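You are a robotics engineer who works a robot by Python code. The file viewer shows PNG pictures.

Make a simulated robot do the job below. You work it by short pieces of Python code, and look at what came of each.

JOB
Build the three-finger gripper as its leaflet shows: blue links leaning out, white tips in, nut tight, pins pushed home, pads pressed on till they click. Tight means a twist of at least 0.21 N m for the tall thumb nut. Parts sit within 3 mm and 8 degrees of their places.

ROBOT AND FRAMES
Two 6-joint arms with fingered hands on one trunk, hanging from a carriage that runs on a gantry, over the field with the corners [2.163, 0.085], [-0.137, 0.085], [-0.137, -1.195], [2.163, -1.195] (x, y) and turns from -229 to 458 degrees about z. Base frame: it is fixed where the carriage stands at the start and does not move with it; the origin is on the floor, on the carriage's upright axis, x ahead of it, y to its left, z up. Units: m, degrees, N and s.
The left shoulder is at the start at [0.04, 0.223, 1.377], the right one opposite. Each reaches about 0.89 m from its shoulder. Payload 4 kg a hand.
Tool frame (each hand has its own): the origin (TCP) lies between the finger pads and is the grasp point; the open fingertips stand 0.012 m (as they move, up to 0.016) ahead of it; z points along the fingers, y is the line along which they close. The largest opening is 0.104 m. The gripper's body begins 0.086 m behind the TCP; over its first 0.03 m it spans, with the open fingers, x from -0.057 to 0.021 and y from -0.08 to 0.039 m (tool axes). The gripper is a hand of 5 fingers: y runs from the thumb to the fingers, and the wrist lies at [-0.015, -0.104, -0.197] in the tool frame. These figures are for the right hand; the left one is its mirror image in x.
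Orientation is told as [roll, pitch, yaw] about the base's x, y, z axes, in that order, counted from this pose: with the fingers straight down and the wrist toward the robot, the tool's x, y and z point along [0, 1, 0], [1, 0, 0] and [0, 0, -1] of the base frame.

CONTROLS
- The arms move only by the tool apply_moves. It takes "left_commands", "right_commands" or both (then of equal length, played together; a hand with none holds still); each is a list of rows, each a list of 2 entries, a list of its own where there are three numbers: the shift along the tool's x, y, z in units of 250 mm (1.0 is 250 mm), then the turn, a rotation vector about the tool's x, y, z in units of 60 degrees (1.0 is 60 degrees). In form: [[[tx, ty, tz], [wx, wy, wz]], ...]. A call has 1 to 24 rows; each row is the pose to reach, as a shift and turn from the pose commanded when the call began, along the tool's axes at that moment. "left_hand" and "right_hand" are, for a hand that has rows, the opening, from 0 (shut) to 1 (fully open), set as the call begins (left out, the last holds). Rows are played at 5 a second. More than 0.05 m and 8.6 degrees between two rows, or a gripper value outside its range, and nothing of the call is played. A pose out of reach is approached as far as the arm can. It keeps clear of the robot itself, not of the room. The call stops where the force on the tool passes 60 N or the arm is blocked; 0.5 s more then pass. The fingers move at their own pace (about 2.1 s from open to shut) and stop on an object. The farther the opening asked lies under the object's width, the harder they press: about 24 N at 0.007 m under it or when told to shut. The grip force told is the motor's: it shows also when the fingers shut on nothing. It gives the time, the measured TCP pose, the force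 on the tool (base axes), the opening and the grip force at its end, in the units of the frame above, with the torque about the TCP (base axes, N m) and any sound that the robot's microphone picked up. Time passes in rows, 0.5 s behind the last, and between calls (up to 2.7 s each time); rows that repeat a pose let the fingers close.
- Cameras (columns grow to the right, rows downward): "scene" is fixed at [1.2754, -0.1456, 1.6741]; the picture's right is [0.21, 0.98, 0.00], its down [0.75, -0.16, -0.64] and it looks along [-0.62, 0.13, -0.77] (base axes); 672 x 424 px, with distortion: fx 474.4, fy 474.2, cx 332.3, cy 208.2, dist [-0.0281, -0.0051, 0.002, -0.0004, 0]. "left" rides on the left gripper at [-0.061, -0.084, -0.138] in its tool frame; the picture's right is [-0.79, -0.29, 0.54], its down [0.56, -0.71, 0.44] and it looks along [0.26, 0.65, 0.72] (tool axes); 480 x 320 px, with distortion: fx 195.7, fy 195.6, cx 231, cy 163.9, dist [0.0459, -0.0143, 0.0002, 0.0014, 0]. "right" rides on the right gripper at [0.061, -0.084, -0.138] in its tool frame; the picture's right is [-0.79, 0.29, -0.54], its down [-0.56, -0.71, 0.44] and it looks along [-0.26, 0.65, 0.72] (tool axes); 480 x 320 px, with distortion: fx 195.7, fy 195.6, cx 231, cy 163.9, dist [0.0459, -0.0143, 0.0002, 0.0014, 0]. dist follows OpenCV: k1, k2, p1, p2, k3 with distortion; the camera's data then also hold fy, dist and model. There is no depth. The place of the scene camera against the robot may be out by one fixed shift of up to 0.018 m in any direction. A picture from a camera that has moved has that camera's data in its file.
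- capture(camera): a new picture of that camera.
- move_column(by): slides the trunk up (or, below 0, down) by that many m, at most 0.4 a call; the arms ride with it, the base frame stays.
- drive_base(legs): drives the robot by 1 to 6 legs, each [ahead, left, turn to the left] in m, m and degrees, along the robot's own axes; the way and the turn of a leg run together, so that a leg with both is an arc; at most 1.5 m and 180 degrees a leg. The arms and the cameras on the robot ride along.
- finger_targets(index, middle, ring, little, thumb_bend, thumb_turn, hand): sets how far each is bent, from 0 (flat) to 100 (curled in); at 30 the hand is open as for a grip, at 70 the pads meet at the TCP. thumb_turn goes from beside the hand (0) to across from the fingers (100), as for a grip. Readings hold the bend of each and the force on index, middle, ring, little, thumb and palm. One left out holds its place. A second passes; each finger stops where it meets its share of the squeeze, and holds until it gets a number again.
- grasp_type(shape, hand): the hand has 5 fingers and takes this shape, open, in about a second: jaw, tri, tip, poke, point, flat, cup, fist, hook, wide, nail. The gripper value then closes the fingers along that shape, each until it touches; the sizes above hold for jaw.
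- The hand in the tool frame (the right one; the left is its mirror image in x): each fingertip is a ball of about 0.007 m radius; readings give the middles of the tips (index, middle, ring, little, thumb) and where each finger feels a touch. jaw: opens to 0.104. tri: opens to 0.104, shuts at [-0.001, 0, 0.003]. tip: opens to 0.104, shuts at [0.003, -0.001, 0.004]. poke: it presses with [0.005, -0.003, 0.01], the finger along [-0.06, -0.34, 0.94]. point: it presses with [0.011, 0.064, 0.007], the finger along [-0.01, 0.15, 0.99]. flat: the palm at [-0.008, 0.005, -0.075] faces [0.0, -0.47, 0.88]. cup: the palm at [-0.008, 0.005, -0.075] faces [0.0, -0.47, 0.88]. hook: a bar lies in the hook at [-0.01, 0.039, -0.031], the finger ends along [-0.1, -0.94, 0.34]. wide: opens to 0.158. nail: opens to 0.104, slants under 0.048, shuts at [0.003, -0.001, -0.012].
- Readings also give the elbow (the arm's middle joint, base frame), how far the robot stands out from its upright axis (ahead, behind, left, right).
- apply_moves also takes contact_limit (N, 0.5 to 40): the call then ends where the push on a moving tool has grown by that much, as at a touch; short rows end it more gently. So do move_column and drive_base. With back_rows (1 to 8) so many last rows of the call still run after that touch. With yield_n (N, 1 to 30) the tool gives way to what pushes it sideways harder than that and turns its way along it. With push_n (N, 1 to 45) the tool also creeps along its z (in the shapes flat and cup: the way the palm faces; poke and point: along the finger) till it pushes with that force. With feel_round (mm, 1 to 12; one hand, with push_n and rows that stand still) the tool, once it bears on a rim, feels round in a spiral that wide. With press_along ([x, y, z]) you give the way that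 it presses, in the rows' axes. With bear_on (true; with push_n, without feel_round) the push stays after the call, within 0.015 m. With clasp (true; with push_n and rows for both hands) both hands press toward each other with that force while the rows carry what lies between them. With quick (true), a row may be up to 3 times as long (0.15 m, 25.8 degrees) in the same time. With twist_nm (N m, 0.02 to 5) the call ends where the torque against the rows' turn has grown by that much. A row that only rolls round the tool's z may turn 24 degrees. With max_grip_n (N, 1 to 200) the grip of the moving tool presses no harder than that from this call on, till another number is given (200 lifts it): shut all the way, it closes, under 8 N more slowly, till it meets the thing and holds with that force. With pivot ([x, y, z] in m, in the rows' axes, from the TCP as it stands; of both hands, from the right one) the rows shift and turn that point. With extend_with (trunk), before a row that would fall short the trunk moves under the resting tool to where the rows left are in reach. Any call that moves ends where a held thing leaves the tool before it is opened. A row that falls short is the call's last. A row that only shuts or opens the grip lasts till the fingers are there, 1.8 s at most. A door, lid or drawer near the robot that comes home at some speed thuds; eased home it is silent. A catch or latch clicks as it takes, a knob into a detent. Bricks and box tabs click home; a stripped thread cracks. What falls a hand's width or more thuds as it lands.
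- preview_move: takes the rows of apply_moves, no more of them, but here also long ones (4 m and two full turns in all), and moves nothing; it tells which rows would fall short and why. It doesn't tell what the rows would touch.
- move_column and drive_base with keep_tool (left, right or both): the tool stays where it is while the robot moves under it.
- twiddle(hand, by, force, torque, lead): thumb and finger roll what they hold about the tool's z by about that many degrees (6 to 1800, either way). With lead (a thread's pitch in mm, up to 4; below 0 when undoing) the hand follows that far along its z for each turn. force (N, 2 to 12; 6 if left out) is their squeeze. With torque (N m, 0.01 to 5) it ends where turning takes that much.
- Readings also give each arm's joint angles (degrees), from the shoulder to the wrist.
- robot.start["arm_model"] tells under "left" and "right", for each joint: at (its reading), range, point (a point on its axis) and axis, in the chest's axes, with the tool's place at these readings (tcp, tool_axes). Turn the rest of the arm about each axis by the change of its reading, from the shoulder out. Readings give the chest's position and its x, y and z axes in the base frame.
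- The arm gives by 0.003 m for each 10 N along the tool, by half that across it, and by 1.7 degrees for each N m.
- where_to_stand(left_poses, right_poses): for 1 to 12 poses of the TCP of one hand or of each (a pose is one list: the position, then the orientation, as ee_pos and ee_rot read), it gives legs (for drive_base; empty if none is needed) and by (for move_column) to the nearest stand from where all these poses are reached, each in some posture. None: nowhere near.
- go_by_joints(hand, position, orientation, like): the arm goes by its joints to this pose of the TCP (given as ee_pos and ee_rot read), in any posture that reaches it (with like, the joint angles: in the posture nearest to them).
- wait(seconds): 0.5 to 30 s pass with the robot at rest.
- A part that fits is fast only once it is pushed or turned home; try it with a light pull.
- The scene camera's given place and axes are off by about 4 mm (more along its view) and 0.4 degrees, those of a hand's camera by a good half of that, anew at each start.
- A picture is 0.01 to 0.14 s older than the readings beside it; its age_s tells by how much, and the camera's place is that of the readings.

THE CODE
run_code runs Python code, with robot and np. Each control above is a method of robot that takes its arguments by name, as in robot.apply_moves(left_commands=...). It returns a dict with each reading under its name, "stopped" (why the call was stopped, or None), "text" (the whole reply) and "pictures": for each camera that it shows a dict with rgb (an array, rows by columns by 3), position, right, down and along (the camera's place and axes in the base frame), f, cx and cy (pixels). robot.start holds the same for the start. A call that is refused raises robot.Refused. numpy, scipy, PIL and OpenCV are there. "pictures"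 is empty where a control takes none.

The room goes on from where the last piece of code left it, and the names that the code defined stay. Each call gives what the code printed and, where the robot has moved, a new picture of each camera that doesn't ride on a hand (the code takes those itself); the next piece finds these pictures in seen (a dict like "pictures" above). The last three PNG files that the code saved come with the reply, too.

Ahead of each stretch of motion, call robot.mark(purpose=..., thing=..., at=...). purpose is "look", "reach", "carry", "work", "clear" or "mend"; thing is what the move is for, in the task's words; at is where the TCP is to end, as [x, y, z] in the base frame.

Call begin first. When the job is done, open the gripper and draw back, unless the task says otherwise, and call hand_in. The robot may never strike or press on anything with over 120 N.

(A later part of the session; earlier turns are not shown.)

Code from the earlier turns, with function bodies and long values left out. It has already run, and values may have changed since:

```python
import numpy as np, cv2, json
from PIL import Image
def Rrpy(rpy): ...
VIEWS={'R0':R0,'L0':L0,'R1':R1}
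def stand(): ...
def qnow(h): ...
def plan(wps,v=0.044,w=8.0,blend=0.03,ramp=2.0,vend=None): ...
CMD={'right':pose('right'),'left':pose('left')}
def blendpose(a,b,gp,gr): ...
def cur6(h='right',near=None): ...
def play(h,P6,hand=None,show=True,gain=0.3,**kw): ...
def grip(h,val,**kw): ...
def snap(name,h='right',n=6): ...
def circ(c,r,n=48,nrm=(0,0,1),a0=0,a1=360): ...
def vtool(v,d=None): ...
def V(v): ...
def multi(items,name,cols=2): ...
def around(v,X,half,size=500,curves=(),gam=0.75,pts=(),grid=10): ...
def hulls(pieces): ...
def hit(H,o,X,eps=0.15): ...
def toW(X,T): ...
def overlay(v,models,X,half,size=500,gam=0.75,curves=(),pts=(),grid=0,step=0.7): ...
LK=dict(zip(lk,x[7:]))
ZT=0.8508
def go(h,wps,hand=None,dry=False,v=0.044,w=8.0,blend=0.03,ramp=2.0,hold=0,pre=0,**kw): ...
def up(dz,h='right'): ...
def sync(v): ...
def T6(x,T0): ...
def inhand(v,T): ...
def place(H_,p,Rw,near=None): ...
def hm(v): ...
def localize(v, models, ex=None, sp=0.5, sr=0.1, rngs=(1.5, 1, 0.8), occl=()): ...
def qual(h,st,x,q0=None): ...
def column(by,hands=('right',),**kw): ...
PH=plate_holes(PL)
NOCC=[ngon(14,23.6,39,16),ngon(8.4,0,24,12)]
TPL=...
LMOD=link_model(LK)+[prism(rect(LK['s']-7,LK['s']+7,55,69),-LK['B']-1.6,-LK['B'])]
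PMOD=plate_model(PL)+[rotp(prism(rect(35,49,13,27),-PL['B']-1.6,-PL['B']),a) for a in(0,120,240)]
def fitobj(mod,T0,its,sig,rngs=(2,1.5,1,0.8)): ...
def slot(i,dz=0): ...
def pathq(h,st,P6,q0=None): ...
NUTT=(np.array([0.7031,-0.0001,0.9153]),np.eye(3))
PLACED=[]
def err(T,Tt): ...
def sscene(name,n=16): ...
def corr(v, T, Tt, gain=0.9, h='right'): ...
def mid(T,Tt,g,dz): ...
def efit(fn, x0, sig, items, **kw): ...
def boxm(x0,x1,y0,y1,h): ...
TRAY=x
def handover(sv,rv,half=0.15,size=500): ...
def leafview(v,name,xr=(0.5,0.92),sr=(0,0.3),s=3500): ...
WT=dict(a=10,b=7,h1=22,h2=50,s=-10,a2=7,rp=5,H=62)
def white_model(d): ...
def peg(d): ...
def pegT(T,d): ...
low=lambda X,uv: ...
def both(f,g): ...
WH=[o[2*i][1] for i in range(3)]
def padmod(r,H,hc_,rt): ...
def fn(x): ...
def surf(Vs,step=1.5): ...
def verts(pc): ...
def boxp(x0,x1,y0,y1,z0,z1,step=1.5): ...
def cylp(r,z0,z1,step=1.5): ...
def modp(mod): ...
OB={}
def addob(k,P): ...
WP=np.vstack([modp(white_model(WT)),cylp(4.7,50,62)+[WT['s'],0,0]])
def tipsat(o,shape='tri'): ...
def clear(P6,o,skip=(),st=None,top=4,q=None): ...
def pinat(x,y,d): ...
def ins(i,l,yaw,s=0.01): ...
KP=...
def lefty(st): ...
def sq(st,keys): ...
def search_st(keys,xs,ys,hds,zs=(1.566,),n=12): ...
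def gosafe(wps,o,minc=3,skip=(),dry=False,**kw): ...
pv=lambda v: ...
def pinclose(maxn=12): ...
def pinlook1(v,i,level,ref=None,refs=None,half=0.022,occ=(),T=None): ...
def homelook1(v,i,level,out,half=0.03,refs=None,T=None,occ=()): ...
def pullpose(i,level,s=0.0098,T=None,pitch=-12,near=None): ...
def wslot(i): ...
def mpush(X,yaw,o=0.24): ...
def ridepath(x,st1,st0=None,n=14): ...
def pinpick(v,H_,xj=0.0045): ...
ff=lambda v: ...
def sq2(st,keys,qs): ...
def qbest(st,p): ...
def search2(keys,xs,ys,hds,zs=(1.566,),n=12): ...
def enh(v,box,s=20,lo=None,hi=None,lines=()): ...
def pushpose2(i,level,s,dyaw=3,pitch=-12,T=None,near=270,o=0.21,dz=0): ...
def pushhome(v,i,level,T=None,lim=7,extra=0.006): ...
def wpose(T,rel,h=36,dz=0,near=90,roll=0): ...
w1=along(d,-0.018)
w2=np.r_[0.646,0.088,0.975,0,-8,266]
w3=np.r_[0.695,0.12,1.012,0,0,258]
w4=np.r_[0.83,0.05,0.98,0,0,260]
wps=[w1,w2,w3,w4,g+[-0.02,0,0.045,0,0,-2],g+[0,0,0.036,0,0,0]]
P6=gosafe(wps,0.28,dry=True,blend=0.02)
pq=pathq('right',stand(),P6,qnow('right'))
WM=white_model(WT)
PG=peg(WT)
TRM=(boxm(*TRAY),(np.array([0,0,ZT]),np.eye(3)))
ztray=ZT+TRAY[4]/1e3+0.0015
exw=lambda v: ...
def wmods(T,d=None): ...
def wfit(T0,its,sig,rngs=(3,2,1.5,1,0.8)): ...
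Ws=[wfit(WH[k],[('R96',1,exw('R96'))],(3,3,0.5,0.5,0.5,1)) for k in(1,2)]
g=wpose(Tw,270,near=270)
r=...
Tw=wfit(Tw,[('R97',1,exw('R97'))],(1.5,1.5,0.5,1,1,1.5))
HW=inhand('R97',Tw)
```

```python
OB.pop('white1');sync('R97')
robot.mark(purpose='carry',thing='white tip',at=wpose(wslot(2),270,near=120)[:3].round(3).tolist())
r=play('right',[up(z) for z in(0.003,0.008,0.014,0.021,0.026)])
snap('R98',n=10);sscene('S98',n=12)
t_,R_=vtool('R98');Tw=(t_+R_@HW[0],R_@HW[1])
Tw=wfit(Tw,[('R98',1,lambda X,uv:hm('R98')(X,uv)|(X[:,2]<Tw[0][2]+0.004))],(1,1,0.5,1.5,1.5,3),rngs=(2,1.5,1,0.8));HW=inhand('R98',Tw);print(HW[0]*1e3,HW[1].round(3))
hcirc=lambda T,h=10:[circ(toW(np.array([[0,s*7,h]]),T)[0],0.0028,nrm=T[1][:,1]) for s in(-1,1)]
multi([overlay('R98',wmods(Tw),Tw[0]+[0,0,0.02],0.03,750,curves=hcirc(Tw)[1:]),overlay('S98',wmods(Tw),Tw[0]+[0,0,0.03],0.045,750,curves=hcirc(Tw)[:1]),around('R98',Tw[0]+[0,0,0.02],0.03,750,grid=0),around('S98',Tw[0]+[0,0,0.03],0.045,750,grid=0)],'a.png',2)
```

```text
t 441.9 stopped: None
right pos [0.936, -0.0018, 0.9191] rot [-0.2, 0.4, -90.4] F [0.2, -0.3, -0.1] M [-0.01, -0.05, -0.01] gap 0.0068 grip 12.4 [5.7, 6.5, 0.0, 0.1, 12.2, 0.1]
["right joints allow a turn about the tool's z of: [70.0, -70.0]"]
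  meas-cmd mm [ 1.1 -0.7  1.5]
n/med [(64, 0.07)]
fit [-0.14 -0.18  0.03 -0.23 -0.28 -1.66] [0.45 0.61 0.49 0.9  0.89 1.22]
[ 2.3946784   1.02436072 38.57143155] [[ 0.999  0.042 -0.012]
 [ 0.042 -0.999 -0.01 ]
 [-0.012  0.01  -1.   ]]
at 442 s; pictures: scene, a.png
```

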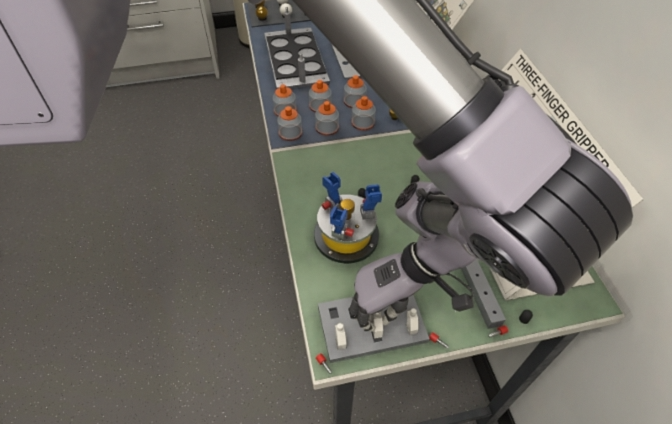

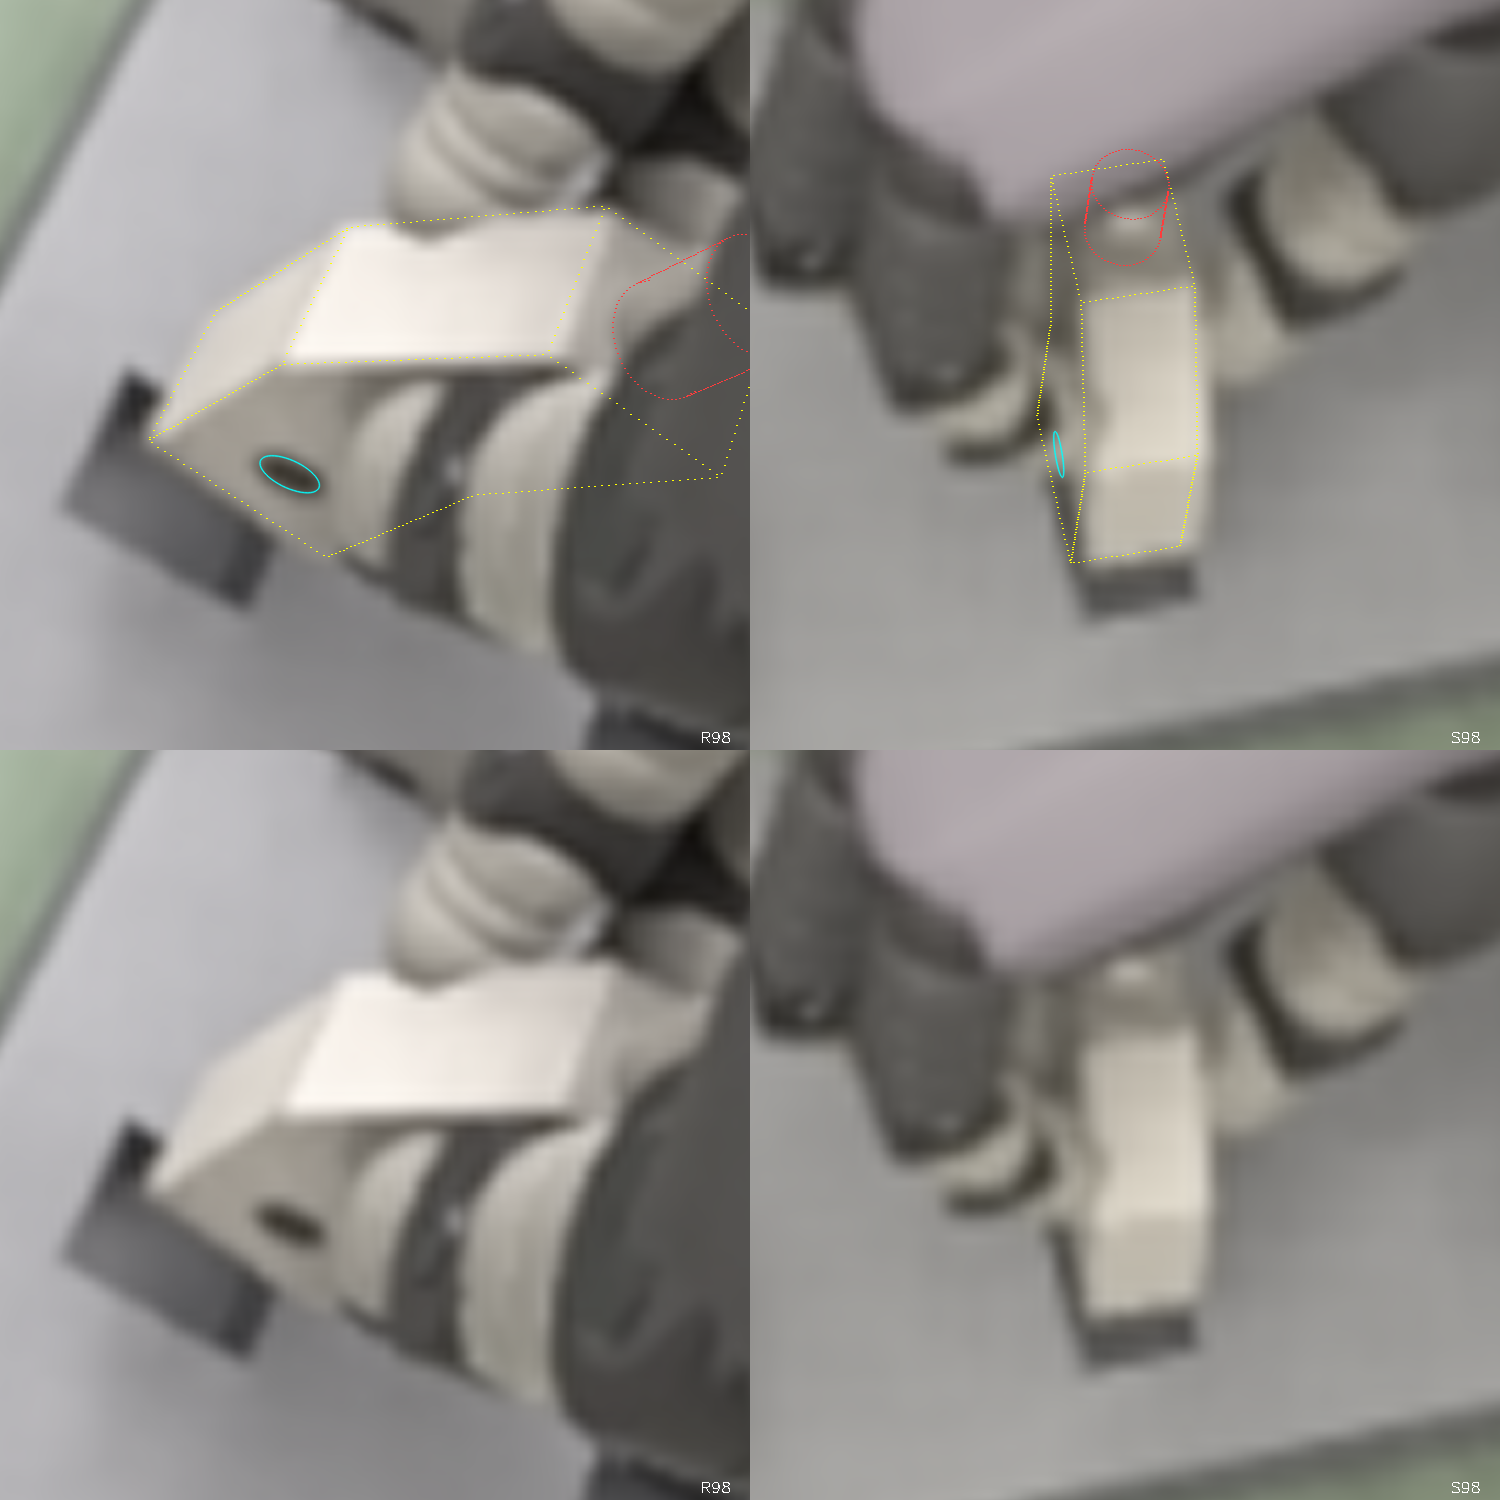

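```python
def heldclear(P6,H_,pts,skip=()):
    best=(9,None,None)
    for j,x in enumerate(P6):
        R=Rrpy(x[3:]);W=toW(pts,(x[:3]+R@H_[0],R@H_[1]))
        for k,t in OB.items():
            if k in skip: continue
            dd=t.query(W,distance_upper_bound=0.05)[0].min()
            if dd<best[0]: best=(dd,k,j)
    return round(best[0]*1e3,1),best[1],best[2]
def dense(P6,c=None): 
    P6=np.array(P6) if c is None else np.r_[[c],P6]
    return np.array([P6[i]*(1-t)+P6[i+1]*t for i in range(len(P6)-1) for t in(0,0.25,0.5,0.75)]+[P6[-1]])
WPs=WP[::12]
Tt=wslot(2);hv=place(HW,Tt[0]+[0,0,0.025],Tt[1],near=117);print(hv)
sync('R98');c=cur6(near=270)
wps=[np.r_[0.90,-0.003,0.95,0,0,255],np.r_[0.80,-0.01,1.048,0,0,205],np.r_[0.69,-0.02,1.048,0,0,135],hv+[0,0,0.012,0,0,0],hv]
P6=gosafe(wps,0.1,dry=True,blend=0.02);print(pathq('right',stand(),P6,qnow('right')),heldclear(dense(P6,c),HW,WPs),heldclear(dense(P6[:-3],c),HW,WPs))
```

```text
[ 6.60197837e-01 -2.31138508e-02  1.03330982e+00 -6.65342788e-01
  5.84498411e-01  1.19809322e+02]
clear [('link2', 32.3, 'index', 20), ('white0', 33.7, 'middle', 0), ('white2', 36.4, 'thumb', 0), ('link0', 47.2, 'index', 11)]
rows 21 ik err 82.5mm margin 0 maxdq 29 elbow z 1.26 qend [-31.  -7. 116. -37. -63.  57.]
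(-83, 29) (np.float64(4.9), 'link2', 84) (np.float64(15.2), 'tray', 0)
at 442 s; pictures: none, as the robot has not moved
```

```python
def trace(P6,st=None):
    q=qnow('right');st=st or stand()
    for x in P6:
        s_,q,_=qual('right',st,x,q);print(x.round(3).tolist(),round(s_),q.round())
trace(P6)
```

```text
[0.928, -0.002, 0.926, 0.0, 0.0, 266.875] 12 [ -54.   43.  101.   83.  -53. -118.]
[0.911, -0.002, 0.94, 0.0, 0.0, 259.843] 10 [ -56.   46.  105.   87.  -47. -111.]
[0.894, -0.003, 0.956, 0.0, 0.0, 252.03] 7 [ -59.   50.  108.   90.  -39. -103.]
[0.878, -0.005, 0.971, 0.0, 0.0, 244.217] 4 [-62.  54. 112.  91. -31. -95.]
[0.863, -0.006, 0.986, 0.0, 0.0, 236.404] 0 [-66.  57. 116.  89. -22. -84.]
[0.847, -0.007, 1.002, 0.0, 0.0, 228.591] -37 [-66.  59. 120.  78. -14. -67.]
[0.832, -0.008, 1.017, 0.0, 0.0, 220.778] -71 [-66.  57. 123.  54.  -9. -39.]
[0.816, -0.009, 1.032, 0.0, 0.0, 212.965] -83 [-66.  54. 123.  27.  -8. -10.]
[0.801, -0.01, 1.046, 0.0, 0.0, 205.152] -77 [-66.  51. 123.   4.  -8.  17.]
[0.788, -0.011, 1.048, 0.0, 0.0, 197.339] -38 [-66.  45. 124.   4. -14.  19.]
[0.776, -0.012, 1.048, 0.0, 0.0, 189.526] 0 [-66.  39. 125.   3. -19.  21.]
[0.763, -0.013, 1.048, 0.0, 0.0, 181.714] 3 [-63.  33. 126.  -0. -25.  25.]
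[0.751, -0.014, 1.048, 0.0, 0.0, 173.901] 7 [-59.  27. 127.  -3. -31.  28.]
[0.739, -0.016, 1.048, 0.0, 0.0, 166.088] 11 [-55.  21. 127.  -7. -36.  31.]
[0.727, -0.017, 1.048, 0.0, 0.0, 158.275] 14 [-52.  15. 127. -11. -41.  34.]
[0.714, -0.018, 1.048, 0.0, 0.0, 150.462] 18 [-48.   9. 126. -16. -46.  38.]
[0.702, -0.019, 1.048, 0.0, 0.0, 142.649] 19 [-44.   4. 125. -21. -51.  42.]
[0.689, -0.02, 1.048, -0.044, 0.038, 134.836] 21 [-40.  -1. 123. -27. -55.  46.]
[0.674, -0.022, 1.047, -0.349, 0.307, 127.034] 18 [-35.  -5. 121. -32. -60.  51.]
[0.662, -0.023, 1.044, -0.622, 0.547, 120.794] 16 [-31.  -7. 118. -36. -64.  55.]
[0.66, -0.023, 1.033, -0.665, 0.584, 119.809] 16 [-31.  -7. 116. -37. -63.  57.]
at 442 s; pictures: none, as the robot has not moved
```

```python
def evalp(wps,o,H_=None,pts=None,skip=(),ntail=3,**kw):
    c=cur6(near=wps[0][5]);P6=plan([c]+list(wps),kw.get('v',0.044),kw.get('w',8.0),kw.get('blend',0.02),kw.get('ramp',2.0))
    pq=pathq('right',stand(),P6,qnow('right'));cl=clear(dense(P6,c)[::2],o,skip=skip,top=2)
    hcx=heldclear(dense(P6[1:-ntail]),H_,pts,skip) if H_ is not None else None
    print(len(P6),pq,[(a,float(b),c_) for a,b,c_,_ in cl],hcx);return pq,cl,hcx
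end=[hv+[0,0,0.012,0,0,0],hv]
for mids in ([[0.86,0,0.94,0,0,262],[0.79,0.0,1.04,0,0,255],[0.72,-0.01,1.048,0,0,225],[0.68,-0.02,1.048,0,0,150]],
             [[0.86,0,0.94,0,0,262],[0.78,0.02,1.045,0,0,250],[0.70,0.0,1.048,0,0,200]],
             [[0.88,-0.005,0.935,0,0,230],[0.83,-0.02,0.95,0,0,170],[0.78,-0.03,1.045,0,0,135]],
             [[0.86,-0.01,0.93,0,0,240],[0.82,-0.02,0.94,0,0,180],[0.79,-0.03,1.045,0,0,140]],
             [[0.86,0.03,0.935,0,0,240],[0.80,0.06,0.97,0,0,190],[0.76,0.03,1.045,0,0,155]],
             [[0.86,0.02,0.935,0,0,255],[0.78,0.04,1.0,0,0,235],[0.74,0.02,1.046,0,0,210]]):
    evalp([np.array(m,float) for m in mids]+end,0.1,HW,WPs)
```

```text
24 (6, 12) [('white0', 28.7, 'middle'), ('link2', 32.3, 'index')] (np.float64(16.2), 'link0', 21)
23 (-436, 18) [('white0', 28.7, 'middle'), ('link2', 32.3, 'index')] (np.float64(17.5), 'link2', 72)
22 (-5, 29) [('link0', 20.7, 'index'), ('white0', 28.7, 'middle')] (np.float64(14.4), 'link0', 66)
21 (-2, 24) [('link0', 13.5, 'middle'), ('white0', 28.7, 'middle')] (np.float64(15.8), 'link0', 62)
21 (-6, 32) [('white0', 28.7, 'middle'), ('white2', 29.6, 'thumb')] (np.float64(20.6), 'tray', 0)
21 (-2, 26) [('white0', 28.7, 'middle'), ('white2', 31.2, 'thumb')] (np.float64(17.0), 'link2', 64)
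at 442 s; pictures: none, as the robot has not moved
```

```python
cands=([[0.86,0,0.94,0,0,262],[0.79,0.0,1.04,0,0,255],[0.72,-0.01,1.048,0,0,225],[0.68,-0.02,1.048,0,0,150]],
 [[0.85,0,0.95,0,0,262],[0.78,-0.01,1.045,0,0,250],[0.72,-0.03,1.048,0,0,220]],
 [[0.85,-0.02,0.95,0,0,255],[0.78,-0.04,1.045,0,0,230],[0.72,-0.04,1.048,0,0,195]],
 [[0.86,0,0.97,0,0,255],[0.79,-0.01,1.048,0,0,225],[0.72,-0.02,1.048,0,0,180]])
for z in(1.566,1.61):
  st=stand()[:3];st=(st[0],st[1],st[2],z)
  for mids in cands:
    c=cur6(near=270);c[2]+=z-1.566;mids=[np.array(m,float) for m in mids];mids[0][2]=max(mids[0][2],c[2]+0.005)
    P6=plan([c]+mids+end,blend=0.02);print(z,len(P6),pathq('right',st,P6,qnow('right')))
  print([qbest(st,x) for x in(wpose(WH[0],90),wpose(WH[2],90),wpose(wslot(0),90,dz=0.03),wpose(wslot(1),90,dz=0.03),hv,KP['p4'],KP['s1Ux'],KP['p3'],KP['p2'])])
c=cur6(near=270);trace(plan([c]+[np.array(m,float) for m in cands[0]]+end,blend=0.02))
```

```text
1.566 24 (5, 12)
1.566 23 (5, 15)
1.566 21 (3, 21)
1.566 21 (-73, 33)
[12, 14, 13, 13, 16, -37, 14, 9, 19]
1.61 23 (15, 10)
1.61 23 (15, 12)
1.61 21 (12, 15)
1.61 21 (7, 16)
[18, 21, 14, 13, 17, -82, 15, -8, 26]
[0.919, -0.001, 0.924, 0.0, 0.0, 268.282] 14 [ -52.   42.  101.   82.  -55. -117.]
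[0.883, -0.0, 0.934, 0.0, 0.0, 264.415] 16 [ -50.   43.  103.   82.  -55. -110.]
[0.849, 0.0, 0.956, 0.0, 0.0, 260.853] 16 [ -50.   47.  108.   83.  -52. -102.]
[0.824, 0.0, 0.991, 0.0, 0.0, 258.438] 13 [-53.  55. 115.  85. -46. -93.]
[0.8, -0.0, 1.025, 0.0, 0.0, 256.001] 8 [-58.  67. 121.  89. -35. -85.]
[0.777, -0.002, 1.042, 0.0, 0.0, 249.34] 6 [-60.  74. 124.  88. -26. -74.]
[0.759, -0.004, 1.044, 0.0, 0.0, 241.686] 7 [-59.  70. 125.  79. -25. -62.]
[0.741, -0.007, 1.046, 0.0, 0.0, 234.032] 10 [-56.  65. 125.  69. -26. -49.]
[0.724, -0.009, 1.048, 0.0, 0.0, 226.377] 12 [-54.  59. 126.  60. -29. -38.]
[0.717, -0.011, 1.048, 0.0, 0.0, 218.723] 13 [-53.  54. 126.  51. -29. -28.]
[0.713, -0.012, 1.048, 0.0, 0.0, 211.069] 13 [-53.  49. 127.  41. -30. -18.]
[0.708, -0.013, 1.048, 0.0, 0.0, 203.414] 14 [-52.  43. 127.  33. -32.  -9.]
[0.704, -0.014, 1.048, 0.0, 0.0, 195.76] 15 [-51.  38. 127.  25. -34.  -2.]
[0.7, -0.015, 1.048, 0.0, 0.0, 188.106] 16 [-50.  32. 127.  18. -37.   5.]
[0.696, -0.016, 1.048, 0.0, 0.0, 180.451] 17 [-48.  26. 127.  11. -40.  11.]
[0.692, -0.017, 1.048, 0.0, 0.0, 172.797] 17 [-47.  21. 127.   4. -43.  17.]
[0.688, -0.018, 1.048, 0.0, 0.0, 165.143] 17 [-45.  16. 127.  -2. -46.  22.]
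[0.684, -0.019, 1.048, 0.0, 0.0, 157.488] 18 [-43.  10. 126.  -9. -48.  28.]
[0.68, -0.02, 1.048, -0.022, 0.019, 149.834] 19 [-41.   6. 125. -15. -51.  33.]
[0.675, -0.021, 1.047, -0.172, 0.151, 142.183] 20 [-39.   1. 124. -21. -54.  38.]
[0.67, -0.022, 1.047, -0.341, 0.299, 134.531] 21 [-36.  -2. 122. -27. -58.  44.]
[0.665, -0.022, 1.046, -0.51, 0.448, 126.88] 18 [-33.  -5. 120. -32. -61.  50.]
[0.661, -0.023, 1.044, -0.644, 0.566, 120.76] 16 [-31.  -7. 118. -36. -64.  55.]
[0.66, -0.023, 1.033, -0.665, 0.584, 119.809] 16 [-31.  -7. 116. -37. -63.  57.]
at 442 s; pictures: none, as the robot has not moved
```

```python
r=column(0.044)
c=cur6(near=270);mids=[np.array(m,float) for m in([0.85,-0.015,0.975,0,0,258],[0.785,-0.03,1.046,0,0,235],[0.72,-0.035,1.048,0,0,198])]
pq,cl,hcx=evalp(mids+end,0.1,HW,WPs);assert pq[0]>9 and hcx[0]>10
r=gosafe(mids+end,0.1,blend=0.02)
snap('R99',n=10);sscene('S99',n=10)
def wheld(v,H_,i,sv=None,sig=(0.8,0.6,0.4,1.5,1.5,2.5),sex=None,half=0.035):
    t,R=vtool(v);T0=(t+R@H_[0],R@H_[1])
    refs=[(PMOD,TPL),(PH,TPL)]
    localize(v,refs,occl=[(WM,T0),(NOCC,NUTT)]+PLACED)
    t,R=vtool(v);T0=(t+R@H_[0],R@H_[1])
    T=wfit(T0,[(v,1,hm(v))]+([(sv,1,sex)] if sv else []),sig,rngs=(2,1.5,1,0.8))
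    return T,inhand(v,T)
def wshow(v,sv,T,i,half=0.035,TL=None):
    f=wslot(i)[0]+[0,0,0.025];TL=TL or slot(i)
    multi([overlay(v,wmods(T)+[(LMOD,TL)],f,half,750),overlay(sv,wmods(T)+[(LMOD,TL)],f,half*1.3,750),around(v,f,half,750,grid=0),overlay(v,[(PMOD,TPL)],np.array([0.703,0,0.95]),0.09,750)],'a.png',2)
Tw,HW=wheld('R99',HW,2);err(Tw,wslot(2));wshow('R99','S99',Tw,2)
```

```text
t 443.1 stopped: None
right pos [0.9361, -0.0016, 0.9616] rot [-0.3, 0.4, -90.5] F [0.5, 0.5, -0.2] M [0.04, 0.01, -0.04] gap 0.0068 grip 12.0 [5.7, 6.5, 0.0, 0.0, 12.3, 0.0]
stand [  0.8816  -0.3792 171.8829   1.6103] [array([ 0.2,  0.7, -1.6])]
21 (12, 14) [('link2', 32.3, 'index'), ('link0', 36.9, 'middle')] (np.float64(17.4), 'link2', 64)
clear [('link2', 32.3, 'index', 20), ('link0', 37.0, 'middle', 3), ('white0', 56.2, 'index', 0), ('link1', 61.5, 'middle', 20)]
rows 21 ik err 0.1mm margin 12 maxdq 14 elbow z 1.30 qend [-30.  -5. 107. -38. -57.  64.]
t 447.7 stopped: None
right pos [0.6598, -0.0217, 1.0328] rot [-0.8, -0.1, 119.4] F [0.1, -0.7, -0.8] M [-0.02, 0.0, -0.02] gap 0.0068 grip 12.3 [5.6, 6.4, 0.0, 0.0, 12.0, 0.1]
["right joints allow a turn about the tool's z of: [90.0, -180.0]"]
  meas-cmd mm [-0.4  1.4 -0.5]
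n/med [(448, 0.22), (30, 0.34)]
R99 tool shift mm/deg [-0.58 -0.01  0.04 -0.    0.04 -0.  ] sd [0.24 0.24 0.42 0.09 0.09 0.09]
n/med [(88, 0.08)]
fit [ 0.22 -0.52 -0.12 -0.37  0.1  -0.69] [0.19 0.31 0.38 0.64 0.44 0.99]
err in slot frame mm [ 0.2  -1.8  24.54] deg [-0.26 -0.22 -1.07]
at 448 s; pictures: scene, a.png
```

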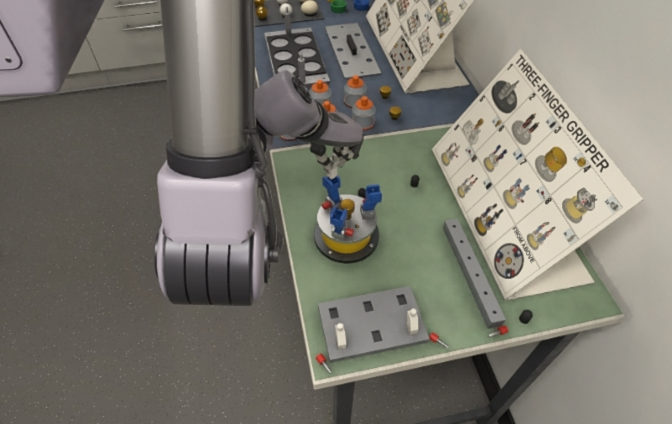

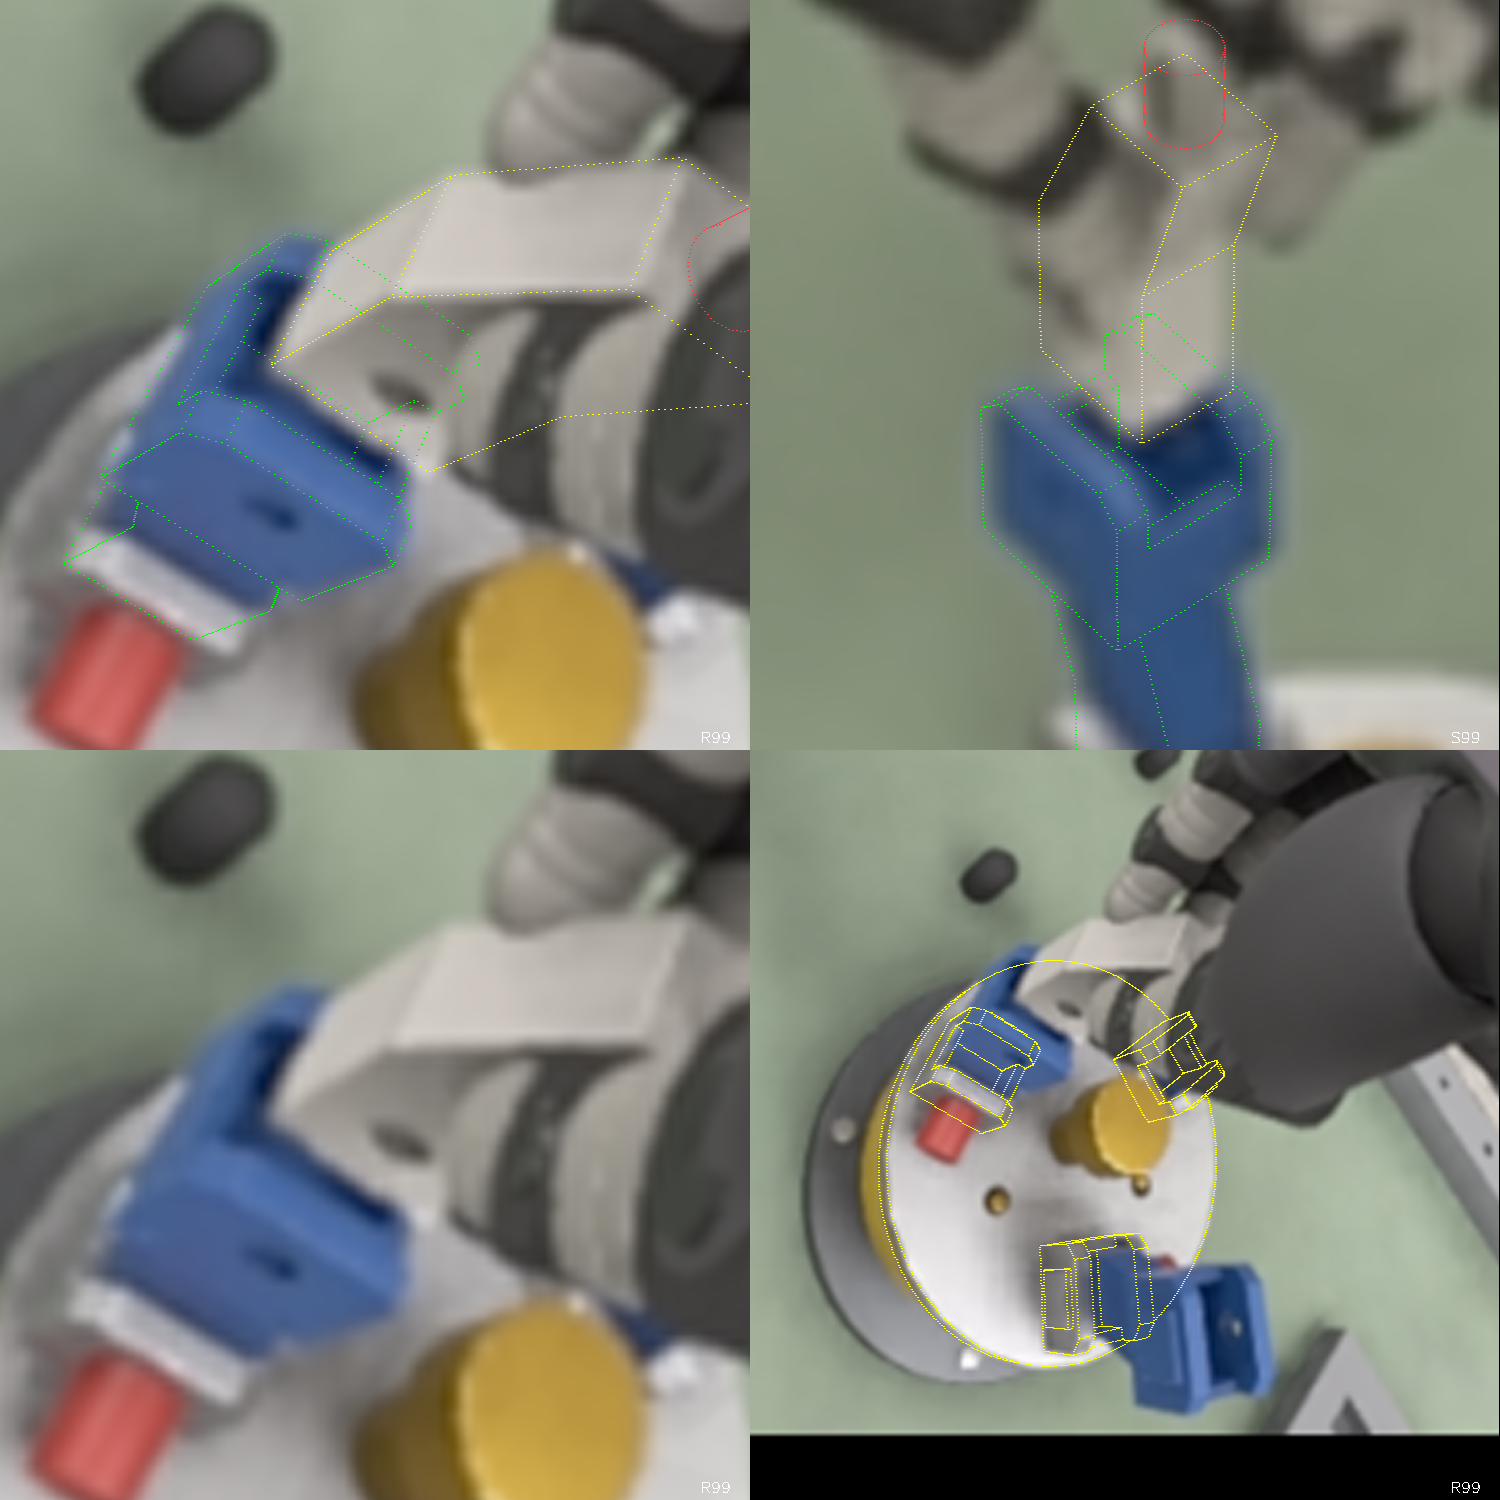

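```python
def occl_fn(c,occ):
    Hs=[(hulls(m),T) for m,T in occ]
    def f(X,uv):
        b=np.zeros(len(X),bool)
        for H,T in Hs: b|=hit(H,T[1].T@(c['position']-T[0])*1e3,(X-T[0])@T[1]*1e3,eps=-1.0)
        return b
    return f
def linkfit(i,v,sv,Tw=None,sig=(0.2,0.2,0.15,0.7,0.7,0.7)):
    occ=[(WM,Tw)] if Tw is not None else [];zc=slot(i)[0][2]+0.03
    its=[(v,1,lambda X,uv:hm(v)(X,uv)|occl_fn(V(v),occ)(X,uv)|(X[:,2]<zc))]
    if sv: its.append((sv,0.7,lambda X,uv:occl_fn(V(sv),occ)(X,uv)|(X[:,2]<zc)))
    return fitobj(LMOD,slot(i),its,sig,rngs=(1.5,1,0.8))
def wtarget(TL): return (toW(np.array([[LK['s'],0,52.4]]),TL)[0],TL[1])
TL=linkfit(2,'R99','S99',Tw);Tt=wtarget(TL);err(Tt,wslot(2));e=err(Tw,Tt)
Tw2=wfit(Tw,[('R99',1,hm('R99')),('S99',1,lambda X,uv:X[:,2]>Tw[0][2]+0.022)],(0.8,0.6,0.6,1,1,2),rngs=(1.5,1,0.8));err(Tw2,Tt)
wshow('R99','S99',Tw2,2,TL=TL)
```

```text
n/med [(150, 0.17), (173, 0.2)]
fit [ 0.01  0.06  0.01 -0.29  0.28 -0.04] [0.19 0.19 0.15 0.2  0.2  0.5 ]
err in slot frame mm [-0.38 -0.18  0.06] deg [ 0.13 -0.38 -0.04]
err in slot frame mm [ 0.74 -1.57 24.48] deg [-0.39  0.16 -1.03]
n/med [(88, 0.12), (45, 0.52)]
fit [ 0.03 -0.17  0.05 -0.15 -0.02 -0.33] [0.18 0.33 0.52 0.57 0.42 0.92]
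err in slot frame mm [ 0.79 -1.41 24.53] deg [-0.25  0.11 -1.36]
at 448 s; pictures: a.png
```

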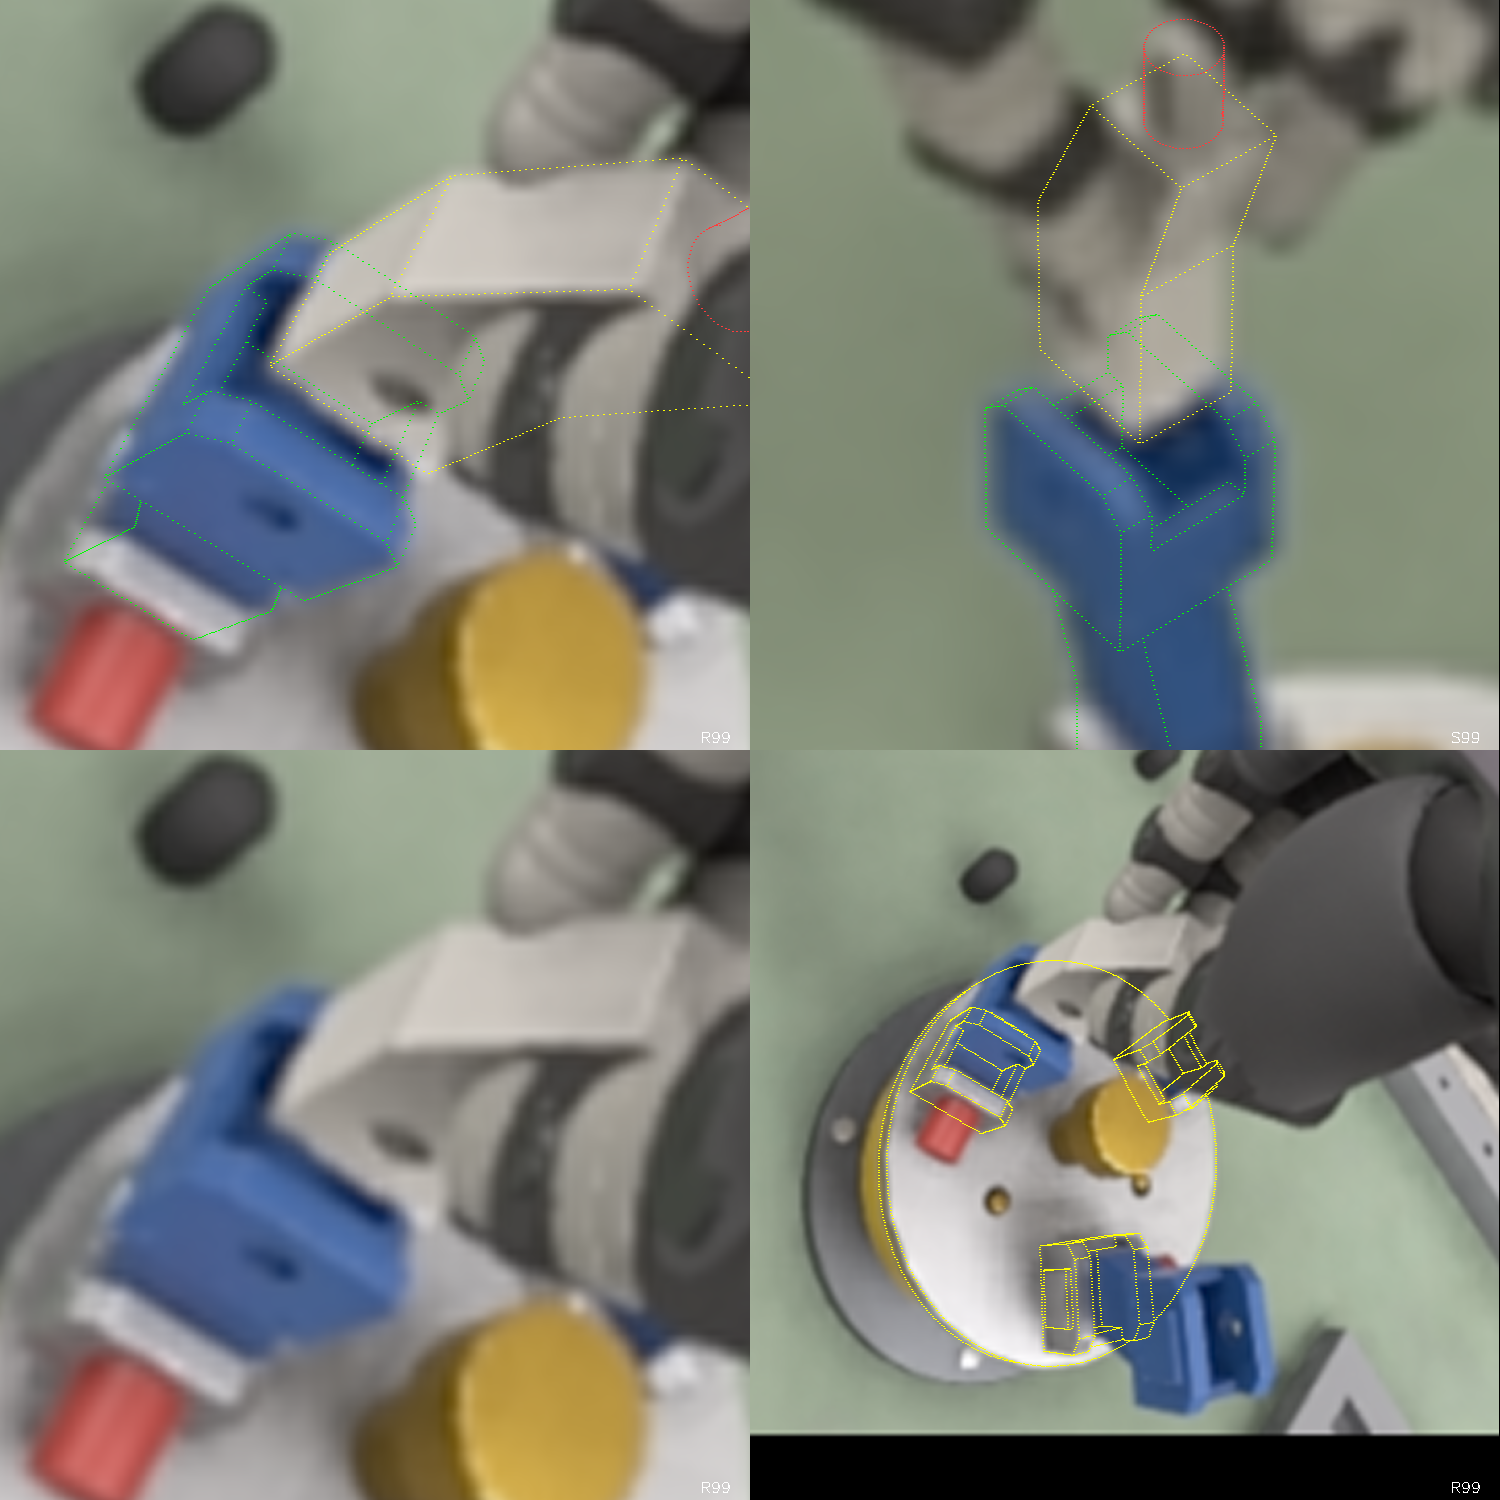

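```python
def winsert(v,T,Tt,dzh=0.0225,lim=3.0):
    CMD['right']=vtool(v)
    r=go('right',[corr(v,T,mid(T,Tt,0.85,dzh)),corr(v,T,mid(T,Tt,0.85,-0.004))],v=0.003,w=1.5,ramp=0,blend=0.0005,contact_limit=lim)
    return r
Tt=blendpose(Tt,wslot(2),0.5,0.5)
r=winsert('R99',Tw2,Tt)
snap('R100',n=8);sscene('S100',n=8)
Tw,HW2=wheld('R100',HW,2,sig=(0.8,0.6,0.8,1.5,1.5,2.5));err(Tw,wslot(2));wshow('R100','S100',Tw,2)
```

```text
rows 10 ik err 0.1mm margin 18 maxdq 1 elbow z 1.30 qend [-29.  -4. 100. -40. -52.  68.]
t 449.0 stopped: stopped in row 4 (right hand): the force on the tool changed by as much as was asked; the commanded pose now lies on the row's line, as far along as the tool got
right pos [0.6606, -0.0218, 1.0278] rot [-1.2, 0.3, 120.4] F [-0.4, 0.2, 1.1] M [-0.03, -0.03, -0.01] gap 0.0068 grip 11.9 [5.9, 6.7, 0.0, 0.1, 12.6, 0.0]
["right joints allow a turn about the tool's z of: [90.0, -180.0]", "stopped in row 4 (right hand): the force on the tool changed by as much as was asked; the commanded pose now lies on the row's line, as far along as the tool got"]
n/med [(455, 0.28), (26, 0.32)]
R100 tool shift mm/deg [-0.34 -0.04  0.06 -0.01  0.02  0.  ] sd [0.23 0.24 0.42 0.09 0.09 0.09]
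n/med [(82, 0.09)]
fit [ 0.4  -0.46 -0.33 -1.29 -0.67 -0.6 ] [0.18 0.38 0.67 0.7  0.46 0.94]
err in slot frame mm [-0.65  0.04 19.21] deg [ 1.51  0.16 -0.68]
at 449 s; pictures: scene, a.png
```

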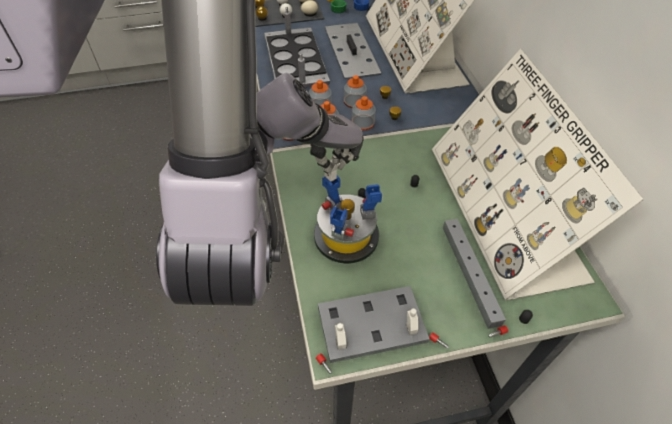

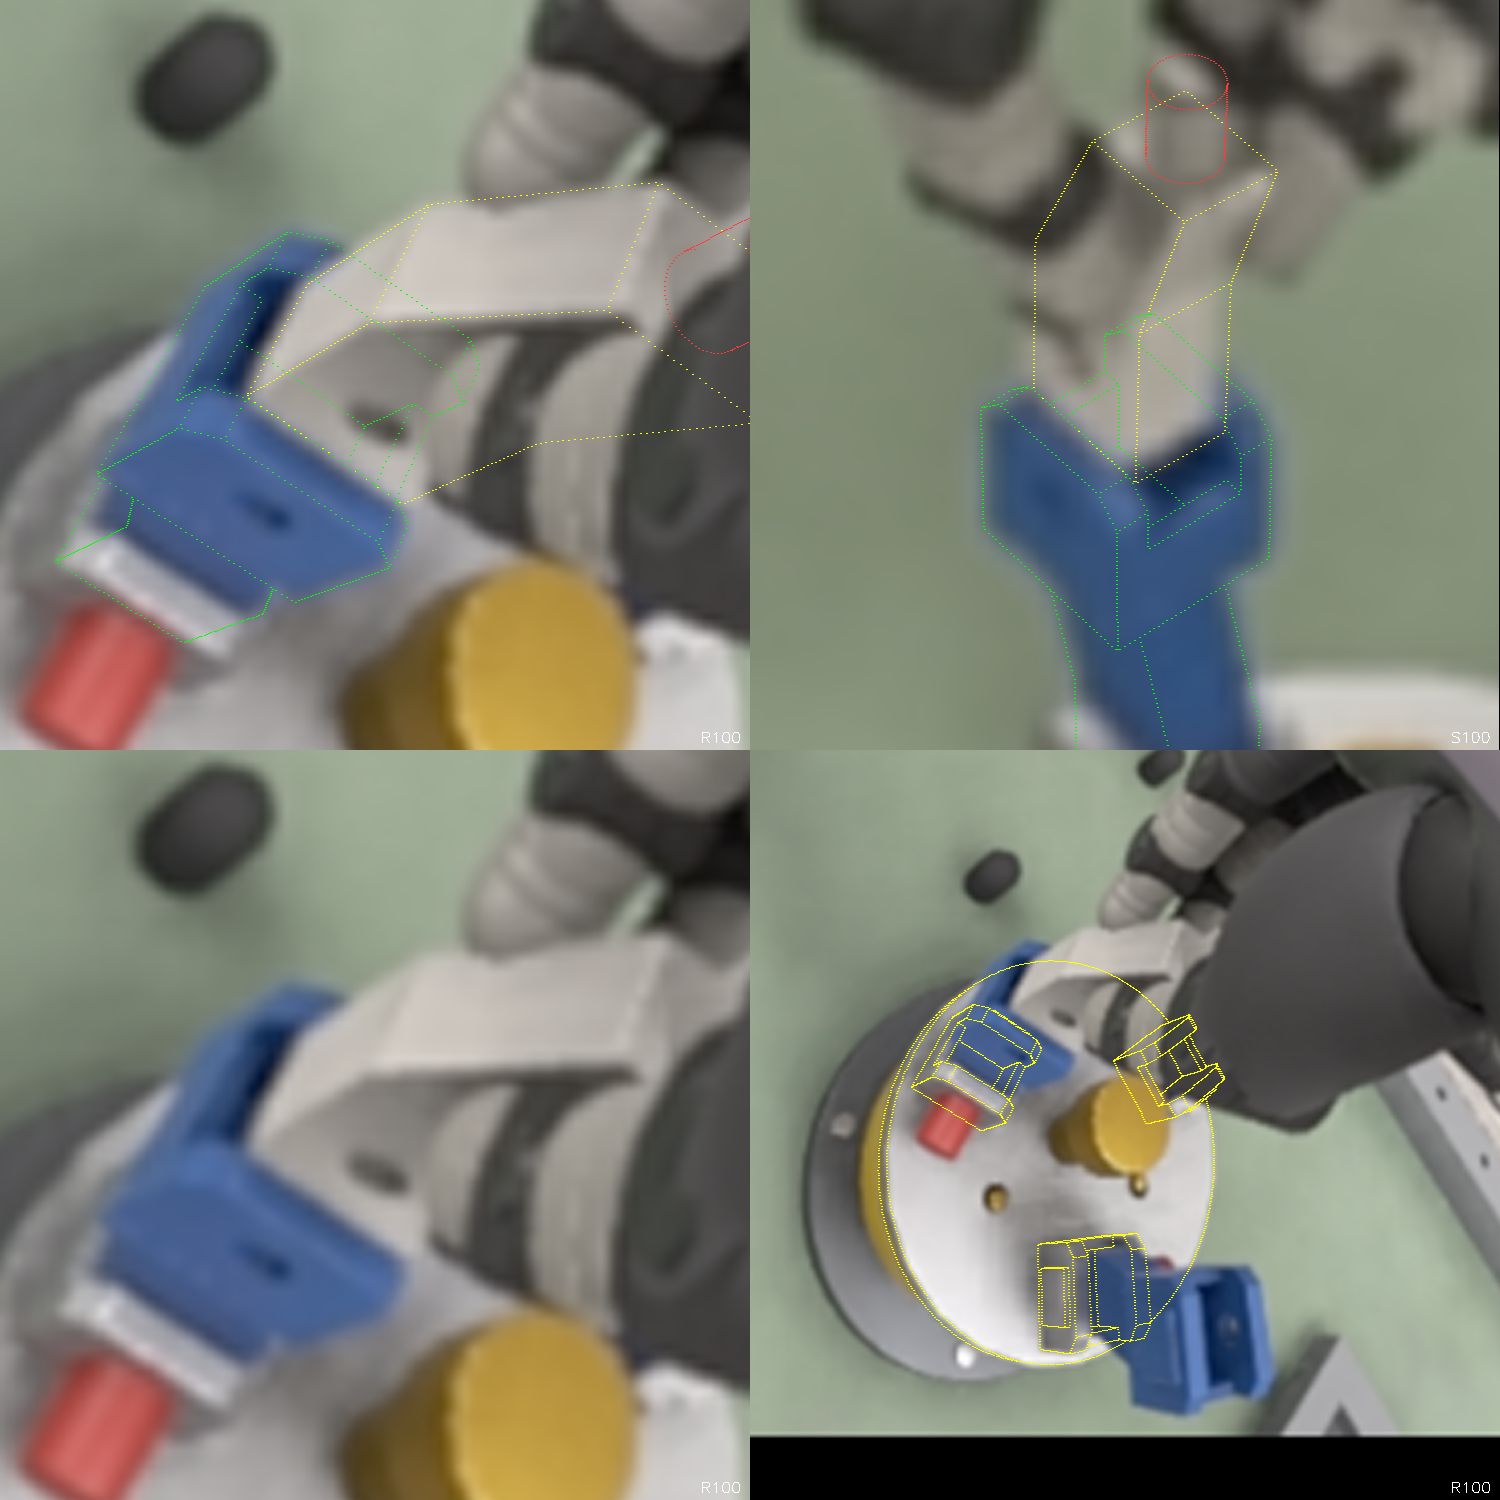

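```python
Rs=slot(2)[1];sync('R100');c=cur6()
w1=c.copy();w1[:3]+=Rs@np.array([0.0004,-0.0008,0.0005]);w2=w1+[0,0,-0.025,0,0,0]
P6=np.r_[[w1],plan([w1,w2],v=0.003,ramp=0)]
r=play('right',P6,contact_limit=3)
snap('R101',n=8);sscene('S101',n=8)
Tw,HW2=wheld('R101',HW2,2,sig=(0.8,0.6,0.8,1.5,1.5,2.5));err(Tw,wslot(2));wshow('R101','S101',Tw,2)
```

```text
t 450.2 stopped: stopped in row 3 (right hand): the force on the tool changed by as much as was asked; the commanded pose now lies on the row's line, as far along as the tool got
right pos [0.6601, -0.0217, 1.0276] rot [-1.2, 0.3, 120.4] F [0.2, 0.8, 2.3] M [-0.05, -0.03, 0.0] gap 0.0068 grip 11.6 [5.8, 6.6, 0.0, 0.1, 12.8, 0.0]
["right joints allow a turn about the tool's z of: [90.0, -180.0]", "stopped in row 3 (right hand): the force on the tool changed by as much as was asked; the commanded pose now lies on the row's line, as far along as the tool got"]
n/med [(459, 0.2), (27, 0.22)]
R101 tool shift mm/deg [-0.33 -0.06  0.09 -0.01  0.02  0.  ] sd [0.23 0.24 0.41 0.09 0.09 0.09]
n/med [(88, 0.08)]
fit [ 0.12 -0.26 -0.19 -0.83 -0.18  0.26] [0.18 0.37 0.67 0.69 0.44 0.95]
err in slot frame mm [-0.25  0.04 18.84] deg [ 2.33 -0.04 -0.42]
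at 450 s; pictures: scene, a.png
```

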